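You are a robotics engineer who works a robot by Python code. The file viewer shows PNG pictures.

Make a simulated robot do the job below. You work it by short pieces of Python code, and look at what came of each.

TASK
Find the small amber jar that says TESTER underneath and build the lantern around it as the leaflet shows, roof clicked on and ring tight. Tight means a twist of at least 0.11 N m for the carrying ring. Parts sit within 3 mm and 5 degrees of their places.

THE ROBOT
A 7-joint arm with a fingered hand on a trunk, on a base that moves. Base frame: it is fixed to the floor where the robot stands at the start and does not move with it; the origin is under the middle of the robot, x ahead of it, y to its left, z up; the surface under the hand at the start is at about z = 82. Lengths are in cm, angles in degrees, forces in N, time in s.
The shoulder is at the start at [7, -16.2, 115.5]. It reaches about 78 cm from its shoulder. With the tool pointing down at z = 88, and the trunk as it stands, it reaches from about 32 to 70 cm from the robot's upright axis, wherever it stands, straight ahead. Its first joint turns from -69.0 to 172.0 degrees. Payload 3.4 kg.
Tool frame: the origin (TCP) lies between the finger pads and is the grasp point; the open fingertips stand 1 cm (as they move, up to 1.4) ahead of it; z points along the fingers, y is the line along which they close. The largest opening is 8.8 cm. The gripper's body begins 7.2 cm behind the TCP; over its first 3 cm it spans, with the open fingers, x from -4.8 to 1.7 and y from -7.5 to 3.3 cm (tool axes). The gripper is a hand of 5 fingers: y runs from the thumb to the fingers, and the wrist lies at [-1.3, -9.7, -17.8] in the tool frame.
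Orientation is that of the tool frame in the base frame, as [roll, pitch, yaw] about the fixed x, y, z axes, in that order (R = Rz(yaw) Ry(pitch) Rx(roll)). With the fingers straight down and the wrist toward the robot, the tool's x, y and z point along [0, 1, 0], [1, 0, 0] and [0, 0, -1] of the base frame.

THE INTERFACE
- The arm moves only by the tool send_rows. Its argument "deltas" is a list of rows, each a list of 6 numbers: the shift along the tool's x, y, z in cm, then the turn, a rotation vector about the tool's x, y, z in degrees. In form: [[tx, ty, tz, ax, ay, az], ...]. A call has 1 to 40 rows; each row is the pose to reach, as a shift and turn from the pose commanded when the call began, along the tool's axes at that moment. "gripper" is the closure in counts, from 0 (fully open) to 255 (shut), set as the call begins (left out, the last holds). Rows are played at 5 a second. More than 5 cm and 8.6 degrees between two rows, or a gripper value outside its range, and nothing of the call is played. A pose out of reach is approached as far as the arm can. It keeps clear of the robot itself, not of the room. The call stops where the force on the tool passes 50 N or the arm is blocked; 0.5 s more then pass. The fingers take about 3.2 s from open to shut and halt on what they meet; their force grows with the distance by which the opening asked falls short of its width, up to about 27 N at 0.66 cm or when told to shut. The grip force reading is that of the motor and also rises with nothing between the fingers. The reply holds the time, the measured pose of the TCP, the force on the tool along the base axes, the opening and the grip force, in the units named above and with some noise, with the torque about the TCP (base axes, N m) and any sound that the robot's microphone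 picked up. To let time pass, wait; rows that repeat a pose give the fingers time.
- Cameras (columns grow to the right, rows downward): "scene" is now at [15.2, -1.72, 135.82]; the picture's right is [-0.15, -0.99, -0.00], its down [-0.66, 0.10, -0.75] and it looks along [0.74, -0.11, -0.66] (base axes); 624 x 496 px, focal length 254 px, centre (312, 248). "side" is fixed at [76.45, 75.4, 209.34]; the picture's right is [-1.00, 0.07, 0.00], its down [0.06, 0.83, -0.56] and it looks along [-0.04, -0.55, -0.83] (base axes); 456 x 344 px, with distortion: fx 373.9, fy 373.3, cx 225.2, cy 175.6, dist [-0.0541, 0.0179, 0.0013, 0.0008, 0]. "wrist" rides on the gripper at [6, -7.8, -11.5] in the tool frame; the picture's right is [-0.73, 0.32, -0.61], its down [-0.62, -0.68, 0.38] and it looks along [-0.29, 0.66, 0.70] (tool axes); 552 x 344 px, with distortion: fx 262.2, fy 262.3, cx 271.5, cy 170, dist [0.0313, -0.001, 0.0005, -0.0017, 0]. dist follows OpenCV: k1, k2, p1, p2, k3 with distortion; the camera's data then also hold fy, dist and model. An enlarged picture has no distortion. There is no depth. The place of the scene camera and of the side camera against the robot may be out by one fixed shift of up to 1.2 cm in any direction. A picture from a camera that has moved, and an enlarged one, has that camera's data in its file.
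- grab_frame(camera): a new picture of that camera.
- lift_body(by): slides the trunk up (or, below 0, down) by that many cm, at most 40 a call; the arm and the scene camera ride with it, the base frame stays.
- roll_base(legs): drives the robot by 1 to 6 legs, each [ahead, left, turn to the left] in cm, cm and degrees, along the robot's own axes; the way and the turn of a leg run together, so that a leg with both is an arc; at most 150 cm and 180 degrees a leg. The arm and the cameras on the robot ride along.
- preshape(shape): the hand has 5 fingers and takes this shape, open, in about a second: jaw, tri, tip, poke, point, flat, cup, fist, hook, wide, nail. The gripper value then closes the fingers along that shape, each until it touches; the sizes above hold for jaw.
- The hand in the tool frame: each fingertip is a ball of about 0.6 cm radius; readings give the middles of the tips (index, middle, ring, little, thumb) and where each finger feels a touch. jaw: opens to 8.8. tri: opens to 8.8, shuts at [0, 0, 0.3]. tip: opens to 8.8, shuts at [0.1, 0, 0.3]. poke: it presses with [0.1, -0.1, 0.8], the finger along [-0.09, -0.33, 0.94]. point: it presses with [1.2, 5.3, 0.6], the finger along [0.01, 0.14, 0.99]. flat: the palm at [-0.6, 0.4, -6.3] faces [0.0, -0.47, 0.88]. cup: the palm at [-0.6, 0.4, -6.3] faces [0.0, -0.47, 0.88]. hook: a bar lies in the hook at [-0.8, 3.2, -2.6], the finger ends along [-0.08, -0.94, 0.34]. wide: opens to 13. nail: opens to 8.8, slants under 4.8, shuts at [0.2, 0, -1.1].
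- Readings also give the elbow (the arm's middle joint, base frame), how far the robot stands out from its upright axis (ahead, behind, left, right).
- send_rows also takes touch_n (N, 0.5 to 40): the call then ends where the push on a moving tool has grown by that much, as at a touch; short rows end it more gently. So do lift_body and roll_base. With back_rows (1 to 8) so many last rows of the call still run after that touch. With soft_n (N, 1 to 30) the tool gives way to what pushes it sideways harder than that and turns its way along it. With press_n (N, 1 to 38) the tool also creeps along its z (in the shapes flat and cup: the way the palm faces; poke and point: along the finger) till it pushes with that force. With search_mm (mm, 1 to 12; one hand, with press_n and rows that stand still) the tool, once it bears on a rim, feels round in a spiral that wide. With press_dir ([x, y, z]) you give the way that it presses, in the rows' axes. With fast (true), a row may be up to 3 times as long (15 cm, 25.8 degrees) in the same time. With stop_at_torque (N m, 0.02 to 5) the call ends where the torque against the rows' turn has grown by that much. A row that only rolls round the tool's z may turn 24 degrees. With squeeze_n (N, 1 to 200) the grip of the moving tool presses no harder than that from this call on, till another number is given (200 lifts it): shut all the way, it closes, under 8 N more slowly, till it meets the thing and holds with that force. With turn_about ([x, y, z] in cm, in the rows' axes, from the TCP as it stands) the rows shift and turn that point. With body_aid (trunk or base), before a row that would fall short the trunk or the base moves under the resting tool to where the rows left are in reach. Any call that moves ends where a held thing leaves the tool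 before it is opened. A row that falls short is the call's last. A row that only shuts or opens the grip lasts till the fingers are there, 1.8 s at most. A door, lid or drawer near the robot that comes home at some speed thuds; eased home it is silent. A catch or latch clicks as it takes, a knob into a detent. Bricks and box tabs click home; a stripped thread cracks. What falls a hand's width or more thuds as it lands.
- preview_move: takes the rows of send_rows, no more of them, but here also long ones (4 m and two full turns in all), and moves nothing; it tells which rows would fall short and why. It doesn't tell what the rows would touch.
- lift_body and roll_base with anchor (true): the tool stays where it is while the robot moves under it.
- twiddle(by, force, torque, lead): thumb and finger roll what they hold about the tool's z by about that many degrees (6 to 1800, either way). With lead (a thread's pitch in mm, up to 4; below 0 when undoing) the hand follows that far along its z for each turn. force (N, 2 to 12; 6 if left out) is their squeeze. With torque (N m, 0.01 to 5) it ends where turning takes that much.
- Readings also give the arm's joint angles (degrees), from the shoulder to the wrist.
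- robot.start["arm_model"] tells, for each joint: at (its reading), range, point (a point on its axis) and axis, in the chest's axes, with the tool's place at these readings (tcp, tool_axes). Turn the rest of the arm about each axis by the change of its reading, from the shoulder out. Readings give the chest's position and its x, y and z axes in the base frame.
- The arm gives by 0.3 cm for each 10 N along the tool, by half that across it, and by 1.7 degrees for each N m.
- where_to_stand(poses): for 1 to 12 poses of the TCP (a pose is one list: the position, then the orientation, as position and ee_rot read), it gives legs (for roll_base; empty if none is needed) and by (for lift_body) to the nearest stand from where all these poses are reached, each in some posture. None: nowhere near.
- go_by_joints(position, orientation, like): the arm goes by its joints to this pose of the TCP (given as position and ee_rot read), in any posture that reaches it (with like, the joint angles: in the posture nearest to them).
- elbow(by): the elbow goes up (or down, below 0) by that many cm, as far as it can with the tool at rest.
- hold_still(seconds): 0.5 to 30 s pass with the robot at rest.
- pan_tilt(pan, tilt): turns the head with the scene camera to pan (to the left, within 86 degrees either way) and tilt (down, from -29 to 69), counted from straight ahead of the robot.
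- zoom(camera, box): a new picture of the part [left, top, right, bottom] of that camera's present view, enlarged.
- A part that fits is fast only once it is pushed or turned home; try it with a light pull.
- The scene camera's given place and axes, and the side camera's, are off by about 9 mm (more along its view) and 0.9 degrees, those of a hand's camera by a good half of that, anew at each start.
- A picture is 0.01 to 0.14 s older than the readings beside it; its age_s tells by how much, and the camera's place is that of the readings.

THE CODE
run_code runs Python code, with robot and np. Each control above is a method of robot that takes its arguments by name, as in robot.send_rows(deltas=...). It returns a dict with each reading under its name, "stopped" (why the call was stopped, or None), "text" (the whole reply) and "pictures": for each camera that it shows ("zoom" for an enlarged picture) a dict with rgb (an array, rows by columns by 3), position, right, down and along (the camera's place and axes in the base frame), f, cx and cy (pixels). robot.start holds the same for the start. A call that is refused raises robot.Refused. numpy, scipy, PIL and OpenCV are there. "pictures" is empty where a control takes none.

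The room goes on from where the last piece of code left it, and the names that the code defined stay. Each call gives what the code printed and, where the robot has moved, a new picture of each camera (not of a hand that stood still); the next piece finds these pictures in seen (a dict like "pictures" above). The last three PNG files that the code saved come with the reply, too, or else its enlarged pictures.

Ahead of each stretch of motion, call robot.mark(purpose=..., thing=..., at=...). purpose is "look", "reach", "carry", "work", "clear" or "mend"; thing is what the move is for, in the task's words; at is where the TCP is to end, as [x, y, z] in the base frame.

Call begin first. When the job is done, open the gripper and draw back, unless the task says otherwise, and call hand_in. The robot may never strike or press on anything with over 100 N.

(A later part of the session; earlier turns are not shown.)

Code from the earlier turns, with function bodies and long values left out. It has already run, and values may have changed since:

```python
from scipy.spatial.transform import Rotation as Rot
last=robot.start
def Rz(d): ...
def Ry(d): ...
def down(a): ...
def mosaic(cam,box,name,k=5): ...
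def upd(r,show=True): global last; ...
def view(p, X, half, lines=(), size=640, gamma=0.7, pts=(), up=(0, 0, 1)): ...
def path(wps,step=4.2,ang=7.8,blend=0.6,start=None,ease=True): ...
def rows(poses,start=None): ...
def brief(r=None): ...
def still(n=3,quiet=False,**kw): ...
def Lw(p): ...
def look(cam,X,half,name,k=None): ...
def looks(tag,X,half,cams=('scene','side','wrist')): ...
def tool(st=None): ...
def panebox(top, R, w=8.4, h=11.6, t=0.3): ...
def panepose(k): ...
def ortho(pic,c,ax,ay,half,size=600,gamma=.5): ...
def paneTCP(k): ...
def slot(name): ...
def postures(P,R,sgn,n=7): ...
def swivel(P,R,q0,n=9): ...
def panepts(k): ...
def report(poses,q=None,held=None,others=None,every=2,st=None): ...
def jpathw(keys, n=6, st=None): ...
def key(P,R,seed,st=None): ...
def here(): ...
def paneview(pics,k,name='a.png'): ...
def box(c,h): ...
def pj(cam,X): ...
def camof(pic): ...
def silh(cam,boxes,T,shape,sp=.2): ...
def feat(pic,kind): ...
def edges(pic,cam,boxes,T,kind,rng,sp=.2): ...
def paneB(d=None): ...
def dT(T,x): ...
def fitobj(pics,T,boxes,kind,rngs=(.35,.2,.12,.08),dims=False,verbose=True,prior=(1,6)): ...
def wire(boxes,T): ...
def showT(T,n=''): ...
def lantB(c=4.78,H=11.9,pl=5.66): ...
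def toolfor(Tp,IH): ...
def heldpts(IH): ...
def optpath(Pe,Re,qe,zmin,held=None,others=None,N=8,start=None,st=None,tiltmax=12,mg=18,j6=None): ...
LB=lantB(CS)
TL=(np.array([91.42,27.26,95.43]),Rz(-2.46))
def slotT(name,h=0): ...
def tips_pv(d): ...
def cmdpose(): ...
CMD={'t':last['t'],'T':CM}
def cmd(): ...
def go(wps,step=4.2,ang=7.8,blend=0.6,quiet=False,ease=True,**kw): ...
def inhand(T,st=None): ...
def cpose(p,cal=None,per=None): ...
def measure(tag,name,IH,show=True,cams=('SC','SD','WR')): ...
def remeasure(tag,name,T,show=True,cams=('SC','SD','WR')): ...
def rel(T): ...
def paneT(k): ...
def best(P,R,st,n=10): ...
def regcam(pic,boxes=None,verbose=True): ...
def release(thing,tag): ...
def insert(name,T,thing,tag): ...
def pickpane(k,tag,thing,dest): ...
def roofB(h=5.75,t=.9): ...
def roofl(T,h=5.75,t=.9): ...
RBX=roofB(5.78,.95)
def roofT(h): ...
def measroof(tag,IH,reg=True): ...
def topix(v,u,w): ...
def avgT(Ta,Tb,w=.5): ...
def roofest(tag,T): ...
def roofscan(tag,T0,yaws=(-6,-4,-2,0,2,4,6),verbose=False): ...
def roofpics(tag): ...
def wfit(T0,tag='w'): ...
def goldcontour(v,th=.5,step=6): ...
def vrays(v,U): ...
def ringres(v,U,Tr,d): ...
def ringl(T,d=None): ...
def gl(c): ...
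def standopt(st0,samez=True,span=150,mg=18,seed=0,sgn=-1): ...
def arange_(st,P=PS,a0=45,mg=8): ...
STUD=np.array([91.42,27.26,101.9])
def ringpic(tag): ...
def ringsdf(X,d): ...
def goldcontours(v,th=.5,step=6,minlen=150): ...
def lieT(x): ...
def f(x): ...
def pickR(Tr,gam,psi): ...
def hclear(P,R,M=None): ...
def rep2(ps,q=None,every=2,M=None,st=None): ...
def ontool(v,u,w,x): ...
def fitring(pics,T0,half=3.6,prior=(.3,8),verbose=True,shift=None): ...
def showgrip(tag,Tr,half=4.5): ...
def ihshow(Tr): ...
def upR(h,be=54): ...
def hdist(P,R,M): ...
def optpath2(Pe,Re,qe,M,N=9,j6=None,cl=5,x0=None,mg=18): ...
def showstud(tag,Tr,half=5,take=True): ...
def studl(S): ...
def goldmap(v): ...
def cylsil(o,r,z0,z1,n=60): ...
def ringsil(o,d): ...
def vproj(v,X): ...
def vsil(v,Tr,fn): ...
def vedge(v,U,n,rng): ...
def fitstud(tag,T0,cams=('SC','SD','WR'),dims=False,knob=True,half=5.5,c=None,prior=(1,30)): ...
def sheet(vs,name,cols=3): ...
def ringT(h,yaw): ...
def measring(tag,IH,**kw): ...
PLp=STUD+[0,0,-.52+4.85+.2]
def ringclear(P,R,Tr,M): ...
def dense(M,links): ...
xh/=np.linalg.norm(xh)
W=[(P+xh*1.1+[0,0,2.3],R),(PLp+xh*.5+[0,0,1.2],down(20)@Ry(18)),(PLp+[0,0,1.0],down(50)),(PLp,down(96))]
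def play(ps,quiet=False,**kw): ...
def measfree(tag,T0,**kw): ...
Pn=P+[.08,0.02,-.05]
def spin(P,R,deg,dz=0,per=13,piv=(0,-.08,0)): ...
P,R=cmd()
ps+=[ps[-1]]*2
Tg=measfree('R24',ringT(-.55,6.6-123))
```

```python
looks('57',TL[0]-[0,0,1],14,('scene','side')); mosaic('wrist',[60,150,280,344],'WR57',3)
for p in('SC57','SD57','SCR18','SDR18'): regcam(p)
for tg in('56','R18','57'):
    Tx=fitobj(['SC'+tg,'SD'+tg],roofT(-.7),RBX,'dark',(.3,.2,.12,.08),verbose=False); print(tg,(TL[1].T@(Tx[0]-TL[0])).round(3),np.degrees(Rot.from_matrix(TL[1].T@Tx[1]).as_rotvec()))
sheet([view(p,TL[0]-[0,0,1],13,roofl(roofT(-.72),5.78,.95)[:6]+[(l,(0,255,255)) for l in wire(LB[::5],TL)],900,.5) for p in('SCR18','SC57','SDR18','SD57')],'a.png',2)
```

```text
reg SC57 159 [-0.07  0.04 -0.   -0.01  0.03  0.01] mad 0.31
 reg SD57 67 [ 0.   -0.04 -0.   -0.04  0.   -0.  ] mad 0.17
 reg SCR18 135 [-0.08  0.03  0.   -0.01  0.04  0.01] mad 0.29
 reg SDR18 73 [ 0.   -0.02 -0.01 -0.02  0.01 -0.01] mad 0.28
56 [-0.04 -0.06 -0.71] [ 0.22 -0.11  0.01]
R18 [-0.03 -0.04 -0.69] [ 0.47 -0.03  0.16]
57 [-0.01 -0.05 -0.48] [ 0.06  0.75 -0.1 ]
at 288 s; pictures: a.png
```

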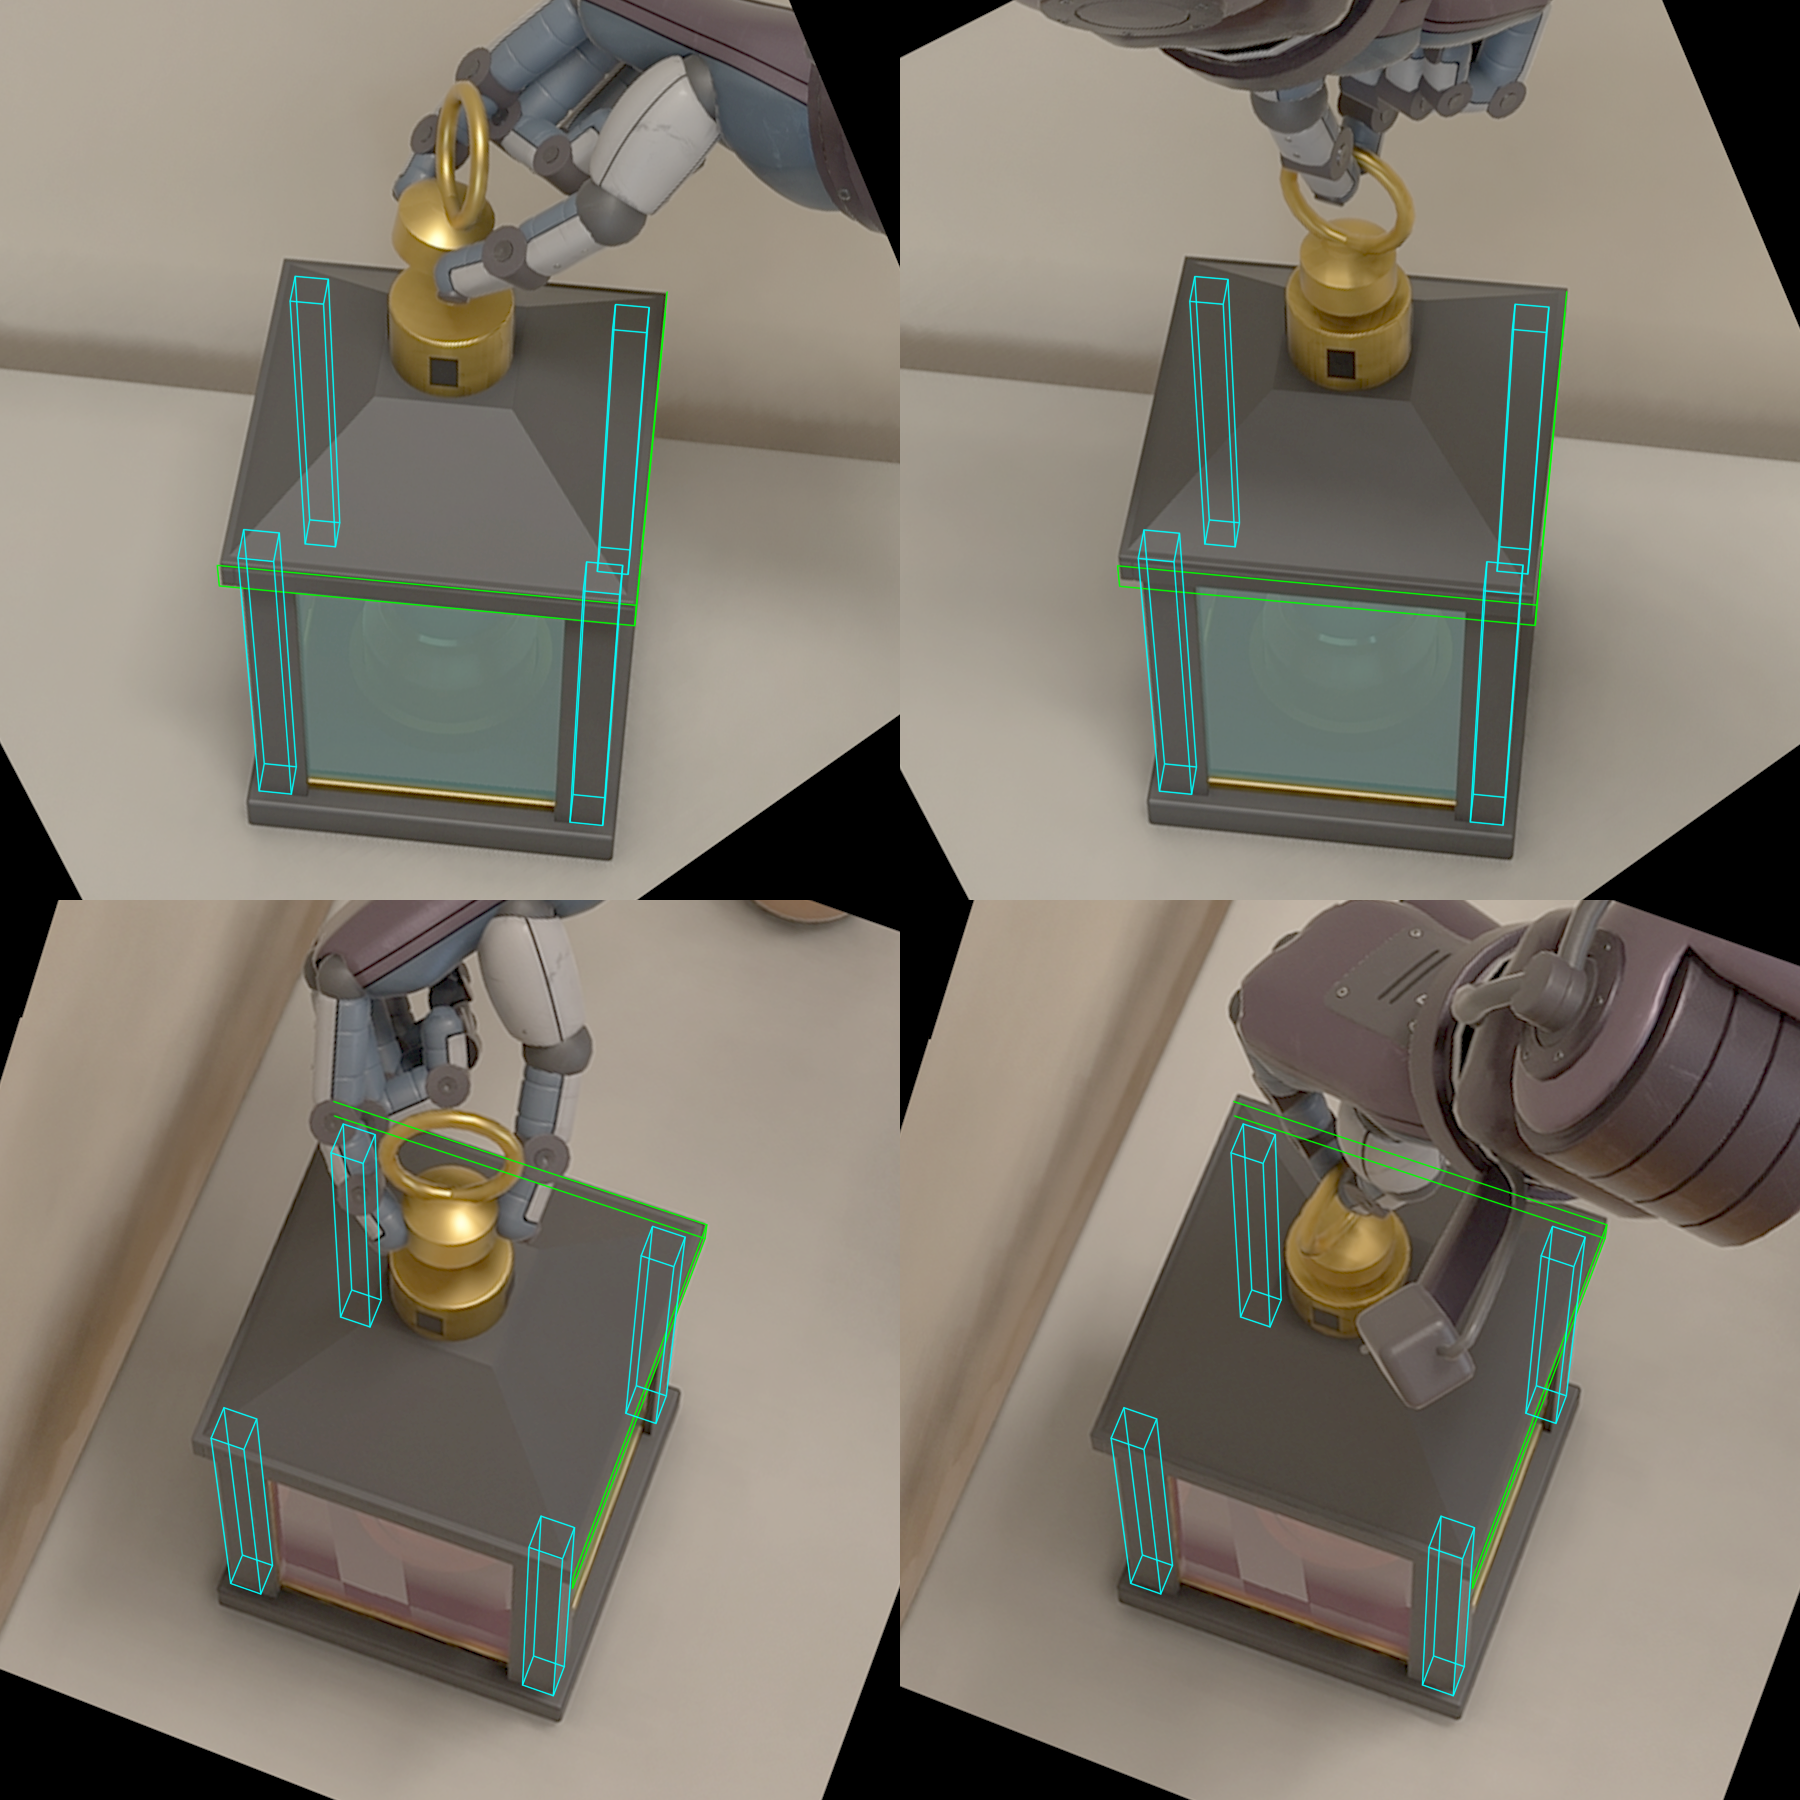

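```python
P,R=cmd(); Pr,_=tool()
robot.mark(purpose='mend',thing='roof',at=(P+[0,0,.6]).round(1).tolist())
Rn=down(-21); Pn=P+[-.05,.05,1.15]
r=play([(P,R)]*2+path([(Pn,Rn)],.5,4,.5,(P,R),True),gripper=215)
r=still(2,gripper=255,squeeze_n=12); CMD['t']=last['t']
Tg=measfree('R25',ringT(-.45,-110.5))
```

```text
t: 291.2
position: [91.47, 27.11, 107.34]
ee_rot: [-180.0, 0.3, 68.9]
ft_force: [-0.5, 0.2, 0.4]
ft_torque: [0.02, 0.01, -0.01]
opening: 1.59
finger_force: 0.1
fingertips: [[0.09, 1.29, 0.37], [-0.72, -0.34, -4.05], [-2.09, -0.62, -4.47], [-2.97, -0.66, -5.21], [0.02, -1.45, 0.29]]
joint angles: [81.9, 53.8, -113.1, 76.7, 52.3, -69.5, 112.4]
elbow: [72.48, 8.56, 137.97]
joints allow a turn about the tool's z of: [50.0, -60.0]
robot x, y, heading: [24.88, 13.02, 50.3]
chest position: [25.43, 12.94, 142.24]
stopped: None | leaflet clearance [24.8 18.  18.8 19.5 18.9]
t: 292.8
position: [91.48, 27.12, 107.36]
ee_rot: [-180.0, 0.3, 68.9]
ft_force: [0.4, 0.6, 1.3]
mean force: [0.06, 0.04, 0.2]
ft_torque: [0.01, 0.01, -0.02]
opening: 0.0
finger_force: 5.4
fingertips: [[0.07, 0.25, 0.27], [-0.71, -0.26, -4.38], [-2.11, -0.62, -4.9], [-3.04, -0.71, -5.4], [-0.15, -0.45, 0.29]]
joint angles: [82.0, 53.8, -113.1, 76.7, 52.3, -69.5, 112.4]
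elbow: [72.48, 8.56, 137.97]
joints allow a turn about the tool's z of: [50.0, -60.0]
robot x, y, heading: [24.88, 13.02, 50.3]
chest position: [25.43, 12.95, 142.24]
stopped: None | leaflet clearance [24.8 18.1 18.9 19.6 18.9]
nut bottom - stud top [-0.016, 0.004, -0.435] tilt [0.4 0.1] loop heading -110.8 | n [187, 44, 148] mad 0.014 off [ 0.08 -0.15 -0.04 -0.22 -0.1  -0.1 ]
at 293 s; pictures: scene, wrist, side, a.png
```

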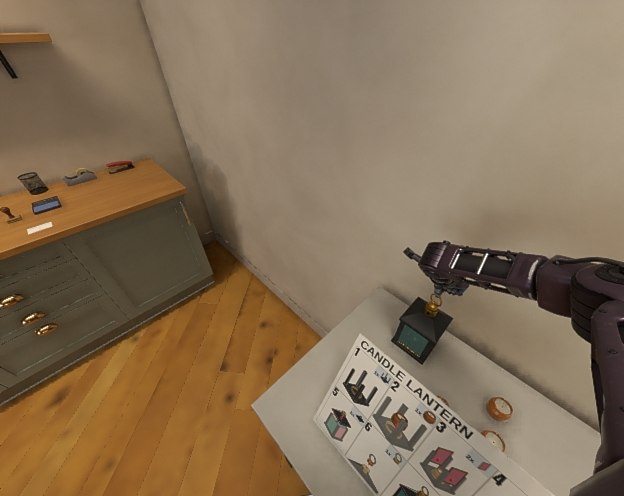

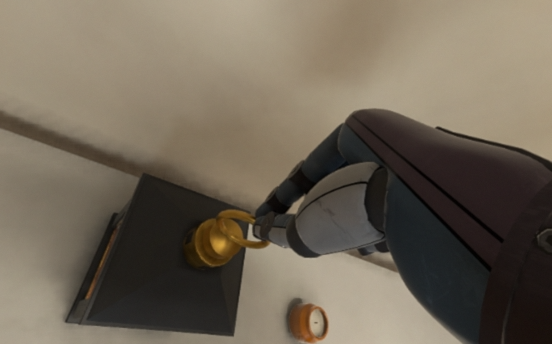

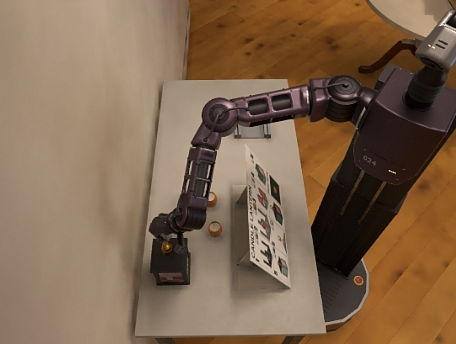

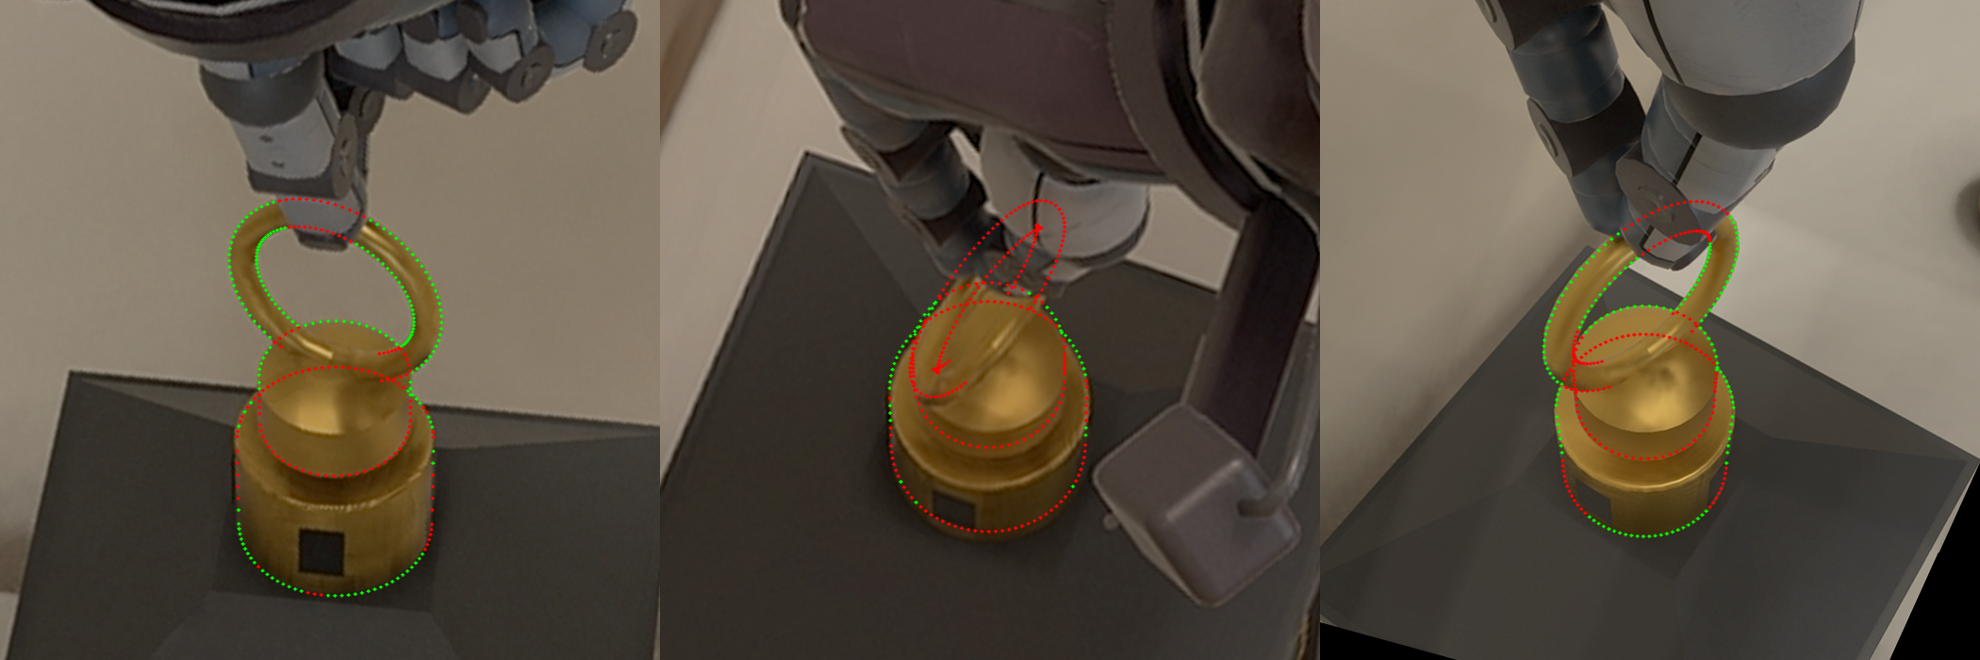

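```python
P,R=cmd(); Pup=P.copy()
r=go([(P-[0,0,1.1],R)],step=.14,ease=False,touch_n=10)
def roofstate(tag):
    looks(tag,TL[0]-[0,0,1],14,('scene','side'))
    for p in('SC','SD'): regcam(p+tag)
    Tx=fitobj(['SC'+tag,'SD'+tag],roofT(-.7),RBX,'dark',(.3,.2,.12,.08),verbose=False); print('roof',(TL[1].T@(Tx[0]-TL[0])).round(3),np.degrees(Rot.from_matrix(TL[1].T@Tx[1]).as_rotvec()))
roofstate('58'); Tg=measfree('R26',Tg)
```

```text
t: 294.8
position: [91.62, 27.38, 107.21]
ee_rot: [179.9, 0.2, 68.8]
ft_force: [0.9, 0.8, 2.2]
ft_torque: [-0.05, 0.01, 0.02]
opening: 0.0
finger_force: 5.4
fingertips: [[0.2, -0.02, 0.18], [-0.71, -0.34, -4.49], [-2.1, -0.53, -5.06], [-3.03, -0.56, -5.59], [-0.48, -0.26, 0.29]]
joint angles: [81.4, 53.5, -112.7, 76.1, 52.1, -69.2, 112.4]
elbow: [72.34, 8.74, 138.22]
joints allow a turn about the tool's z of: [50.0, -60.0]
robot x, y, heading: [24.88, 13.02, 50.3]
chest position: [25.35, 13.04, 142.29]
stopped in row 8: the force on the tool changed by as much as was asked; the commanded pose now lies on the row's line, as far along as the tool got
stopped: stopped in row 8: the force on the tool changed by as much as was asked; the commanded pose now lies on the row's line, as far along as the tool got | leaflet clearance [24.6 17.9 18.7 19.4 18.9]
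 reg SC58 161 [-0.05  0.04  0.   -0.01  0.03  0.01] mad 0.3
 reg SD58 67 [ 0.   -0.04 -0.   -0.04  0.   -0.  ] mad 0.16
roof [-0.01 -0.07 -0.64] [ 0.25  0.03 -0.26]
nut bottom - stud top [-0.008, 0.007, -0.449] tilt [ 0.1 -0.1] loop heading -110.5 | n [188, 41, 145] mad 0.010 off [ 0.09 -0.08 -0.04 -0.18  0.03 -0.08]
at 295 s; pictures: scene, wrist, side, a.png
```

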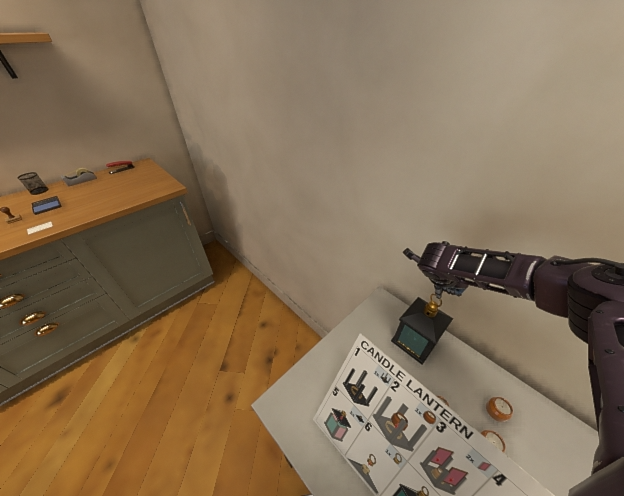

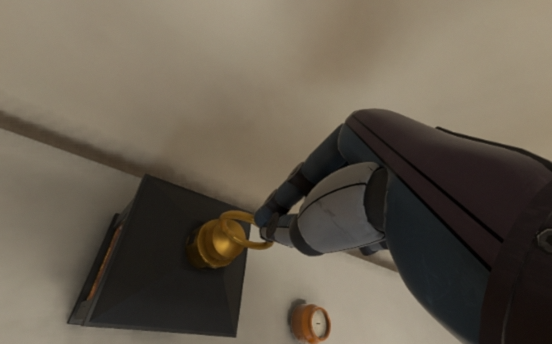

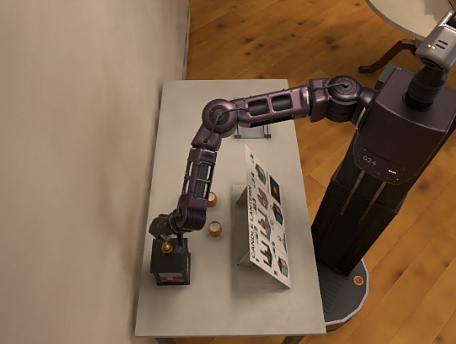

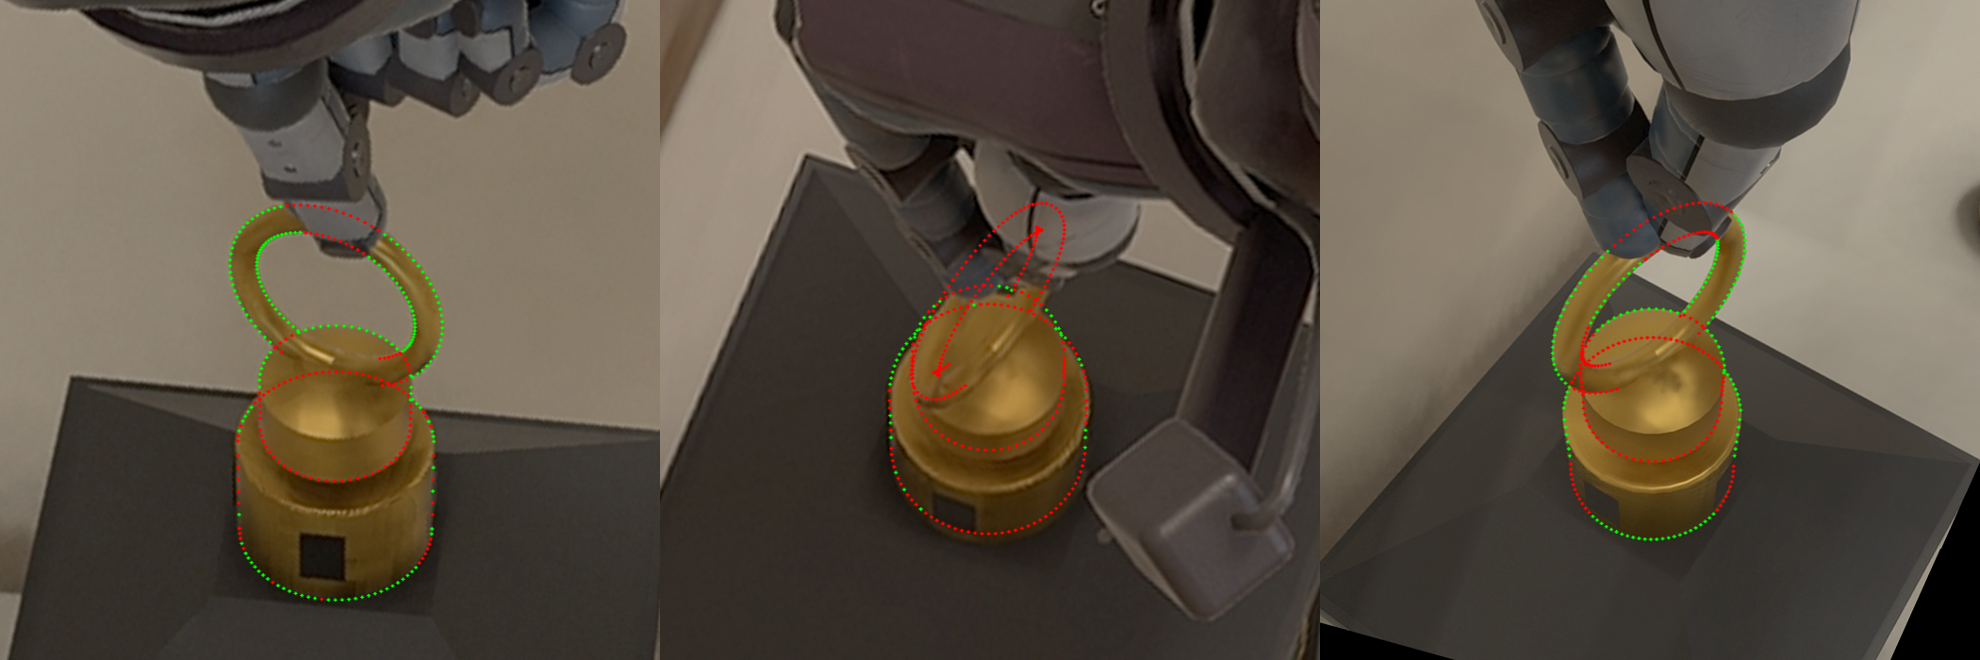

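```python
P,R=cmd(); print(P,Pup)
ps=path([(P+[-.08,-.12,-.85],R)],.22,5,.5,(P,R),False); ps+=[ps[-1]]*3
r=play(ps); print('heard' in r['text'], r.get('heard'))
roofstate('59'); Tg=measfree('R27',Tg)
```

```text
[ 91.54  27.2  107.03] [ 91.53  27.21 107.37]
t: 296.3
position: [91.64, 27.37, 107.21]
ee_rot: [179.7, -0.2, 68.9]
ft_force: [5.7, 2.5, 19.4]
mean force: [5.82, 2.39, 19.17]
ft_torque: [-0.03, -0.02, 0.03]
opening: 0.0
finger_force: 5.7
fingertips: [[0.2, -0.02, 0.18], [-0.71, -0.34, -4.49], [-2.1, -0.53, -5.06], [-3.04, -0.62, -5.57], [-0.6, -0.12, 0.04]]
touch: [[-0.2, 0.02, 0.62], -, -, -, -]
joint angles: [81.0, 53.5, -112.4, 75.8, 51.6, -68.8, 112.6]
elbow: [72.56, 8.89, 137.84]
joints allow a turn about the tool's z of: [50.0, -60.0]
robot x, y, heading: [24.88, 13.02, 50.3]
chest position: [25.12, 13.06, 142.22]
stopped: None | leaflet clearance [24.4 17.6 18.4 19.2 18.8]
False None
 reg SC59 159 [-0.05  0.04 -0.   -0.01  0.03  0.01] mad 0.32
 reg SD59 65 [ 0.   -0.04 -0.   -0.03  0.   -0.  ] mad 0.15
roof [-0.03 -0.06 -0.65] [ 0.24  0.01 -0.24]
nut bottom - stud top [-0.018, -0.002, -0.445] tilt [ 0. -0.] loop heading -110.3 | n [191, 44, 163] mad 0.009 off [ 0.07 -0.07 -0.07 -0.1   0.1  -0.05]
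at 296 s; pictures: scene, wrist, side, a.png
```

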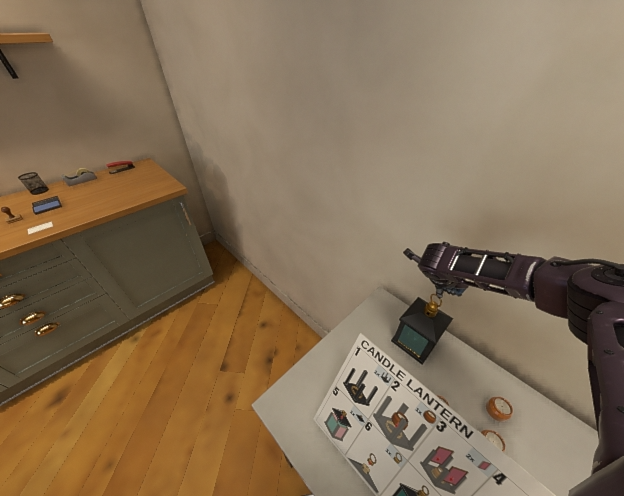

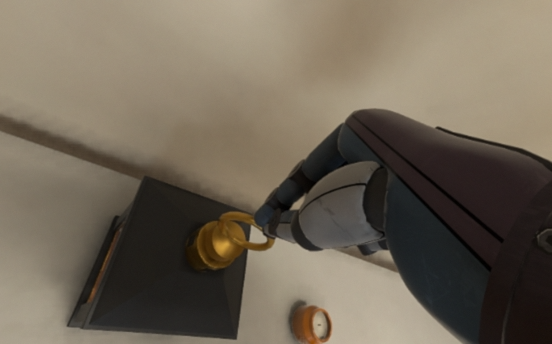

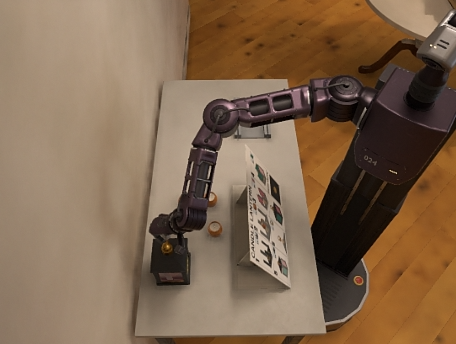

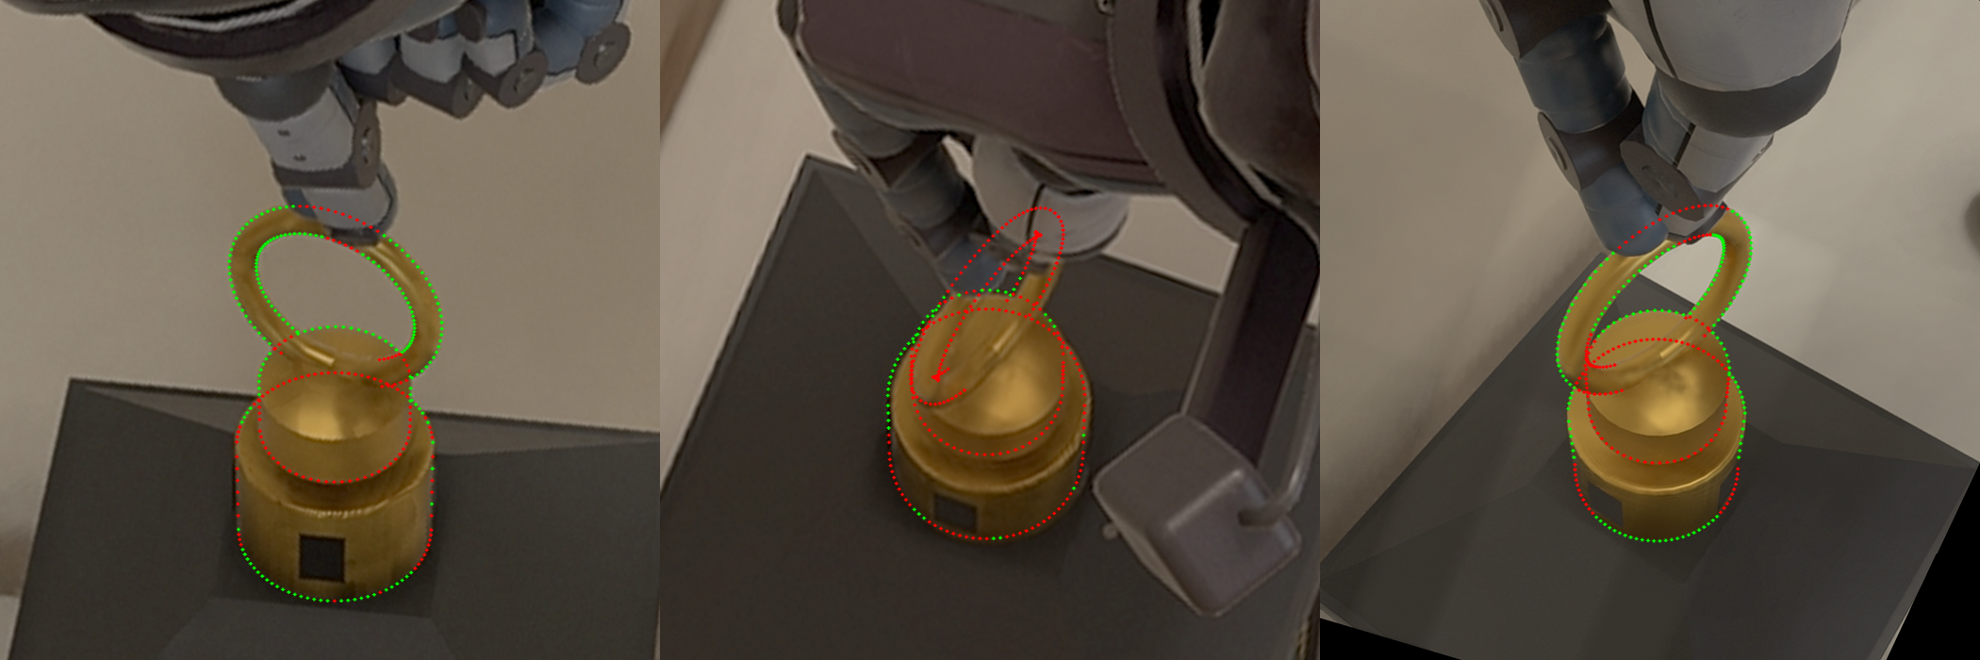

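```python
P,R=cmd()
Pa=Pup+[-.03,0,.05]; Pb=Pup+[-.03,0,-.85]
r=play(path([(Pa,R)],.5,4,.5,(P,R),False),quiet=True)
r=play([(Pa,R)]*2+path([(Pb,R)],.4,4,.5,(Pa,R),False),gripper=218,quiet=True); print(r['position'],r['stopped'])
r=still(2,gripper=255,squeeze_n=12); CMD['t']=last['t']
Tg=measfree('R28',Tg)
```

```text
[91.37, 27.29, 106.56] None
t: 301.2
position: [91.41, 27.28, 106.56]
ee_rot: [-179.9, 0.1, 69.0]
ft_force: [2.6, -0.5, 0.4]
mean force: [0.76, -0.16, 0.09]
ft_torque: [0.01, -0.01, -0.03]
opening: 0.02
finger_force: 11.5
fingertips: [[0.15, 0.46, 0.48], [-0.68, -0.34, -4.56], [-2.04, -0.64, -5.16], [-3.02, -0.71, -5.72], [0.02, -0.66, 0.22]]
touch: [[0.05, 0.23, 0.34], -, -, -, [0.01, -0.27, 0.31]]
joint angles: [80.2, 53.2, -112.1, 75.7, 51.6, -69.0, 112.7]
elbow: [72.36, 8.96, 137.67]
joints allow a turn about the tool's z of: [50.0, -60.0]
robot x, y, heading: [24.88, 13.02, 50.3]
chest position: [25.42, 13.03, 142.2]
stopped: None | leaflet clearance [24.2 17.3 18.2 19.  18.8]
nut bottom - stud top [-0.013, 0.001, -0.435] tilt [-0.3  0.1] loop heading -108.6 | n [175, 37, 119] mad 0.013 off [ 0.05 -0.03 -0.05 -0.01  0.09  0.1 ]
at 301 s; pictures: scene, wrist, side, a.png
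```

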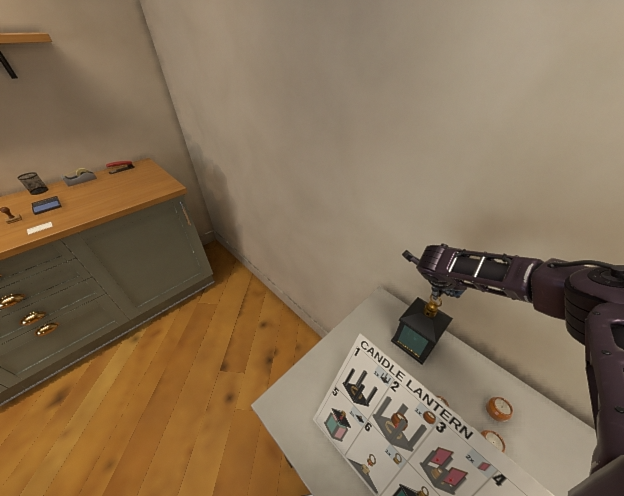

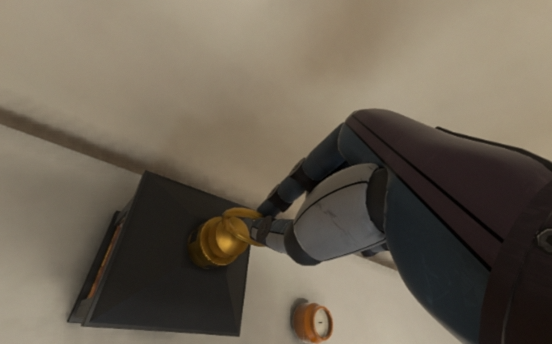

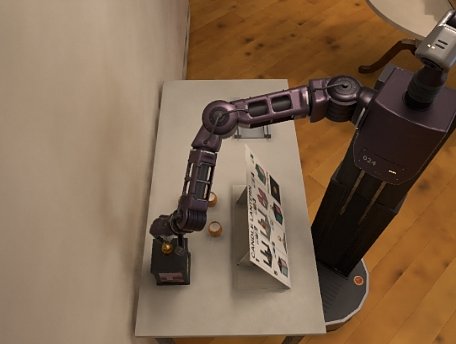

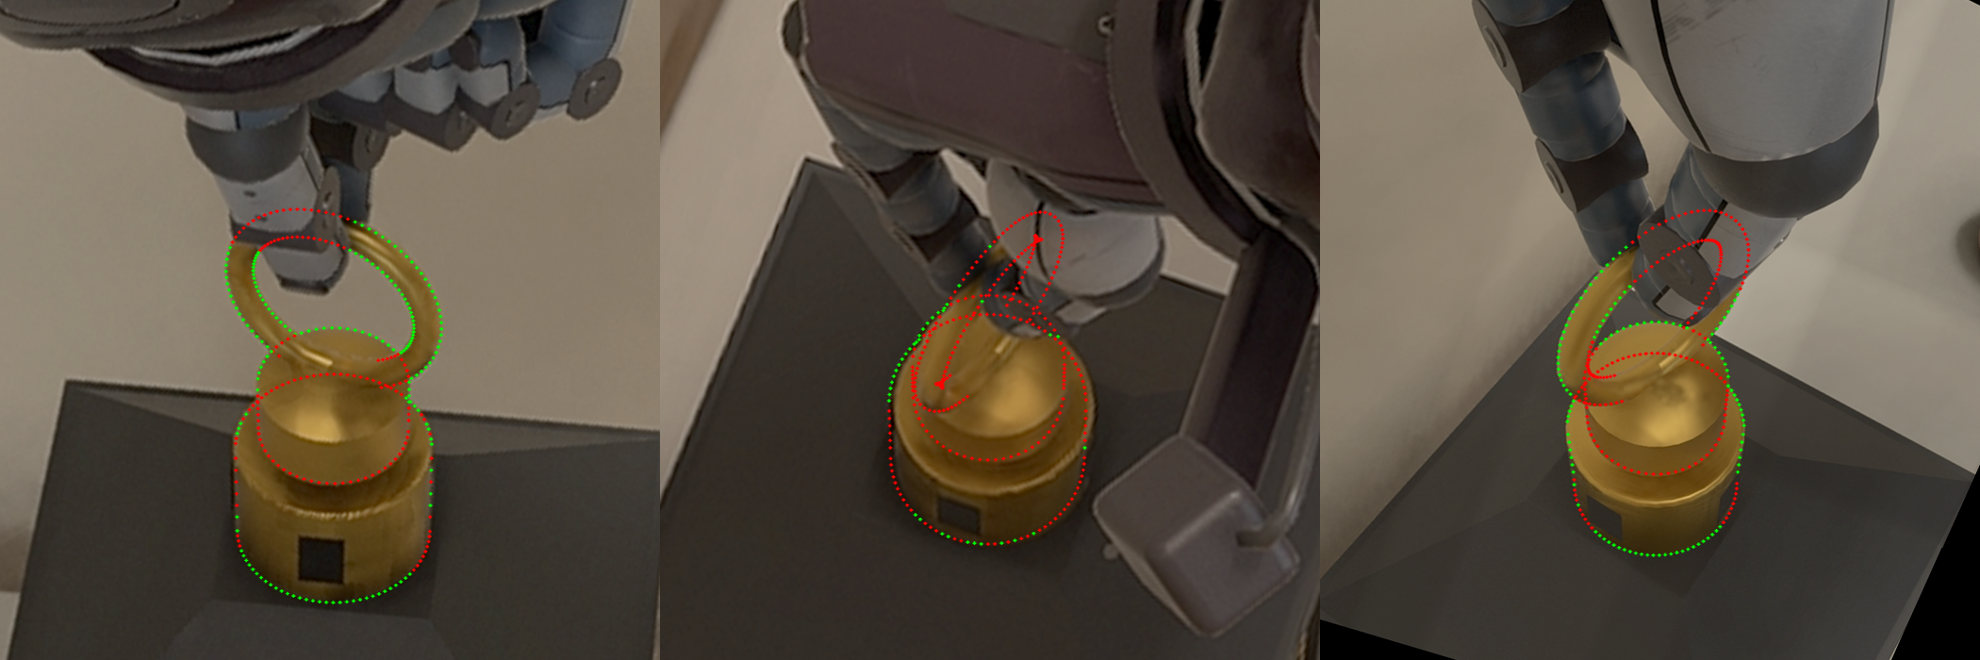

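```python
P,R=cmd(); Pseat=P.copy()
ps=path([(P+[0.02,0,.38],R)],.15,5,.5,(P,R),False); ps+=[ps[-1]]*2
r=play(ps)
roofstate('60'); Tg=measfree('R29',Tg)
```

```text
t: 302.4
position: [91.6, 27.42, 107.1]
ee_rot: [-179.9, 0.0, 68.9]
ft_force: [1.0, 1.5, 3.3]
mean force: [1.62, 1.19, 3.55]
ft_torque: [0.02, -0.03, 0.02]
opening: 0.02
finger_force: 11.9
fingertips: [[0.27, 0.03, 0.35], [-0.7, -0.17, -4.9], [-2.16, -0.38, -5.5], [-3.09, -0.5, -5.86], [-0.07, -0.36, 0.09]]
joint angles: [80.7, 53.5, -111.9, 76.0, 51.7, -69.3, 112.3]
elbow: [72.36, 9.14, 138.11]
joints allow a turn about the tool's z of: [50.0, -60.0]
robot x, y, heading: [24.88, 13.02, 50.3]
chest position: [25.27, 13.04, 142.19]
stopped: None | leaflet clearance [24.3 17.6 18.4 19.2 18.8]
 reg SC60 155 [-0.06  0.03  0.   -0.01  0.03  0.01] mad 0.31
 reg SD60 61 [ 0.01 -0.04 -0.   -0.04 -0.   -0.  ] mad 0.13
roof [-0.07 -0.04 -0.67] [0.33 0.05 0.31]
nut bottom - stud top [-0.005, -0.018, -0.451] tilt [0.1 0.1] loop heading -108.8 | n [183, 41, 136] mad 0.010 off [ 0.05 -0.03  0.01 -0.11  0.04 -0.  ]
at 302 s; pictures: scene, wrist, side, a.png
```

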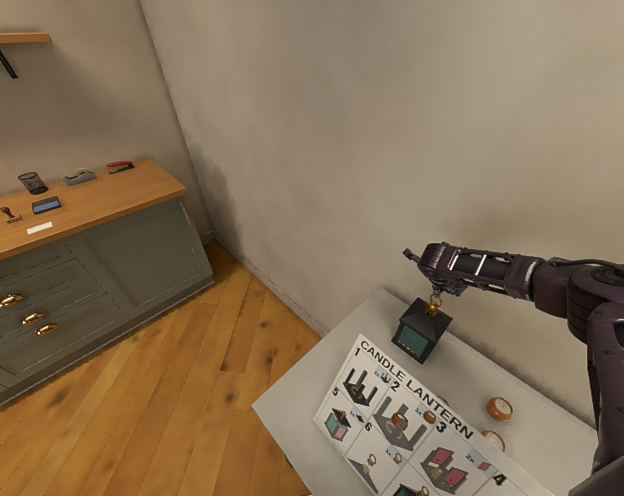

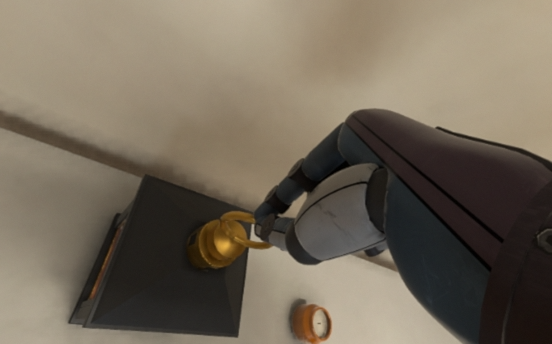

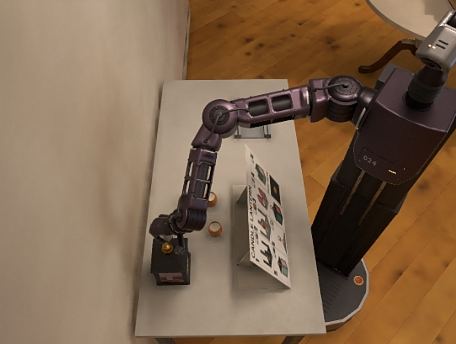

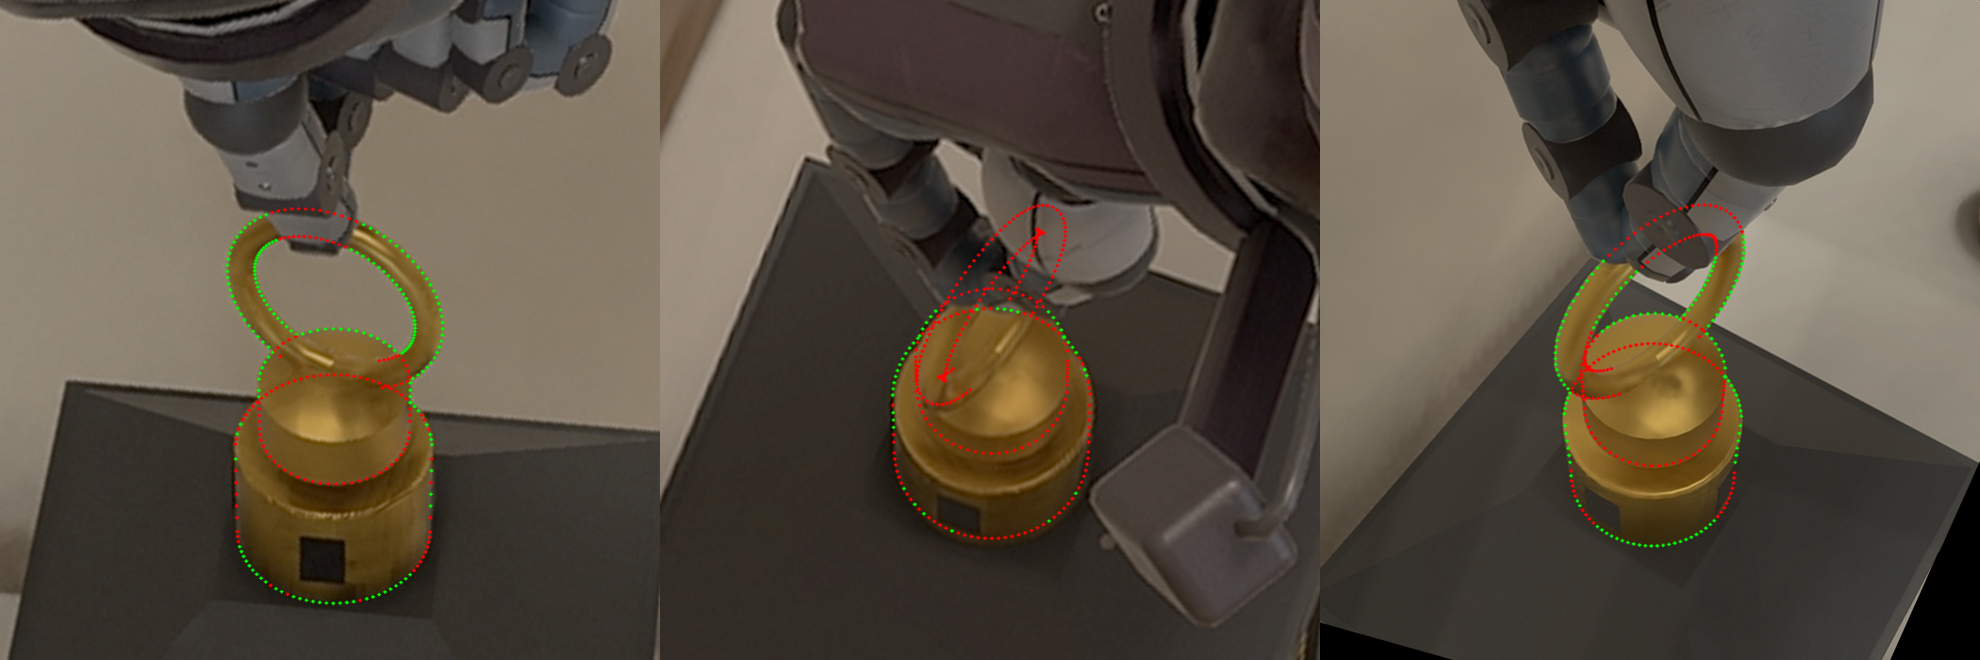

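```python
P,R=cmd(); Rn=down(-19)
Pa=P+[0,0,.3]; Pb=np.array([91.5,27.2,105.55])
r=play([(Pa,R)]*3+path([(Pb,Rn)],.6,4,.5,(Pa,R),False),gripper=218,quiet=True); print(r['position'],r['stopped'])
r=still(2,gripper=255,squeeze_n=8); CMD['t']=last['t']
Tg=measfree('R30',Tg)
```

```text
[91.49, 27.23, 105.53] None
t: 305.5
position: [91.49, 27.17, 105.5]
ee_rot: [-179.9, 0.0, 70.9]
ft_force: [-0.2, -1.4, 0.0]
mean force: [-0.01, -0.12, 0.11]
ft_torque: [-0.01, -0.02, -0.04]
opening: 0.0
finger_force: 8.2
fingertips: [[0.33, 0.31, 0.4], [-0.77, -0.3, -4.4], [-2.08, -0.54, -4.98], [-3.0, -0.7, -5.55], [0.0, -0.34, 0.24]]
touch: [[0.43, 0.12, -0.23], -, -, -, -]
joint angles: [78.6, 53.4, -111.9, 75.4, 50.0, -66.6, 112.2]
elbow: [72.74, 8.75, 137.13]
joints allow a turn about the tool's z of: [50.0, -60.0]
robot x, y, heading: [24.88, 13.02, 50.3]
chest position: [25.34, 13.05, 142.24]
stopped: None | leaflet clearance [23.7 16.5 17.4 18.2 18.8]
nut bottom - stud top [-0.041, 0.029, -0.408] tilt [-0.1 -0. ] loop heading -104.5 | n [176, 49, 114] mad 0.011 off [ 0.04 -0.06 -0.06  0.05  0.07  0.03]
at 306 s; pictures: scene, wrist, side, a.png
```

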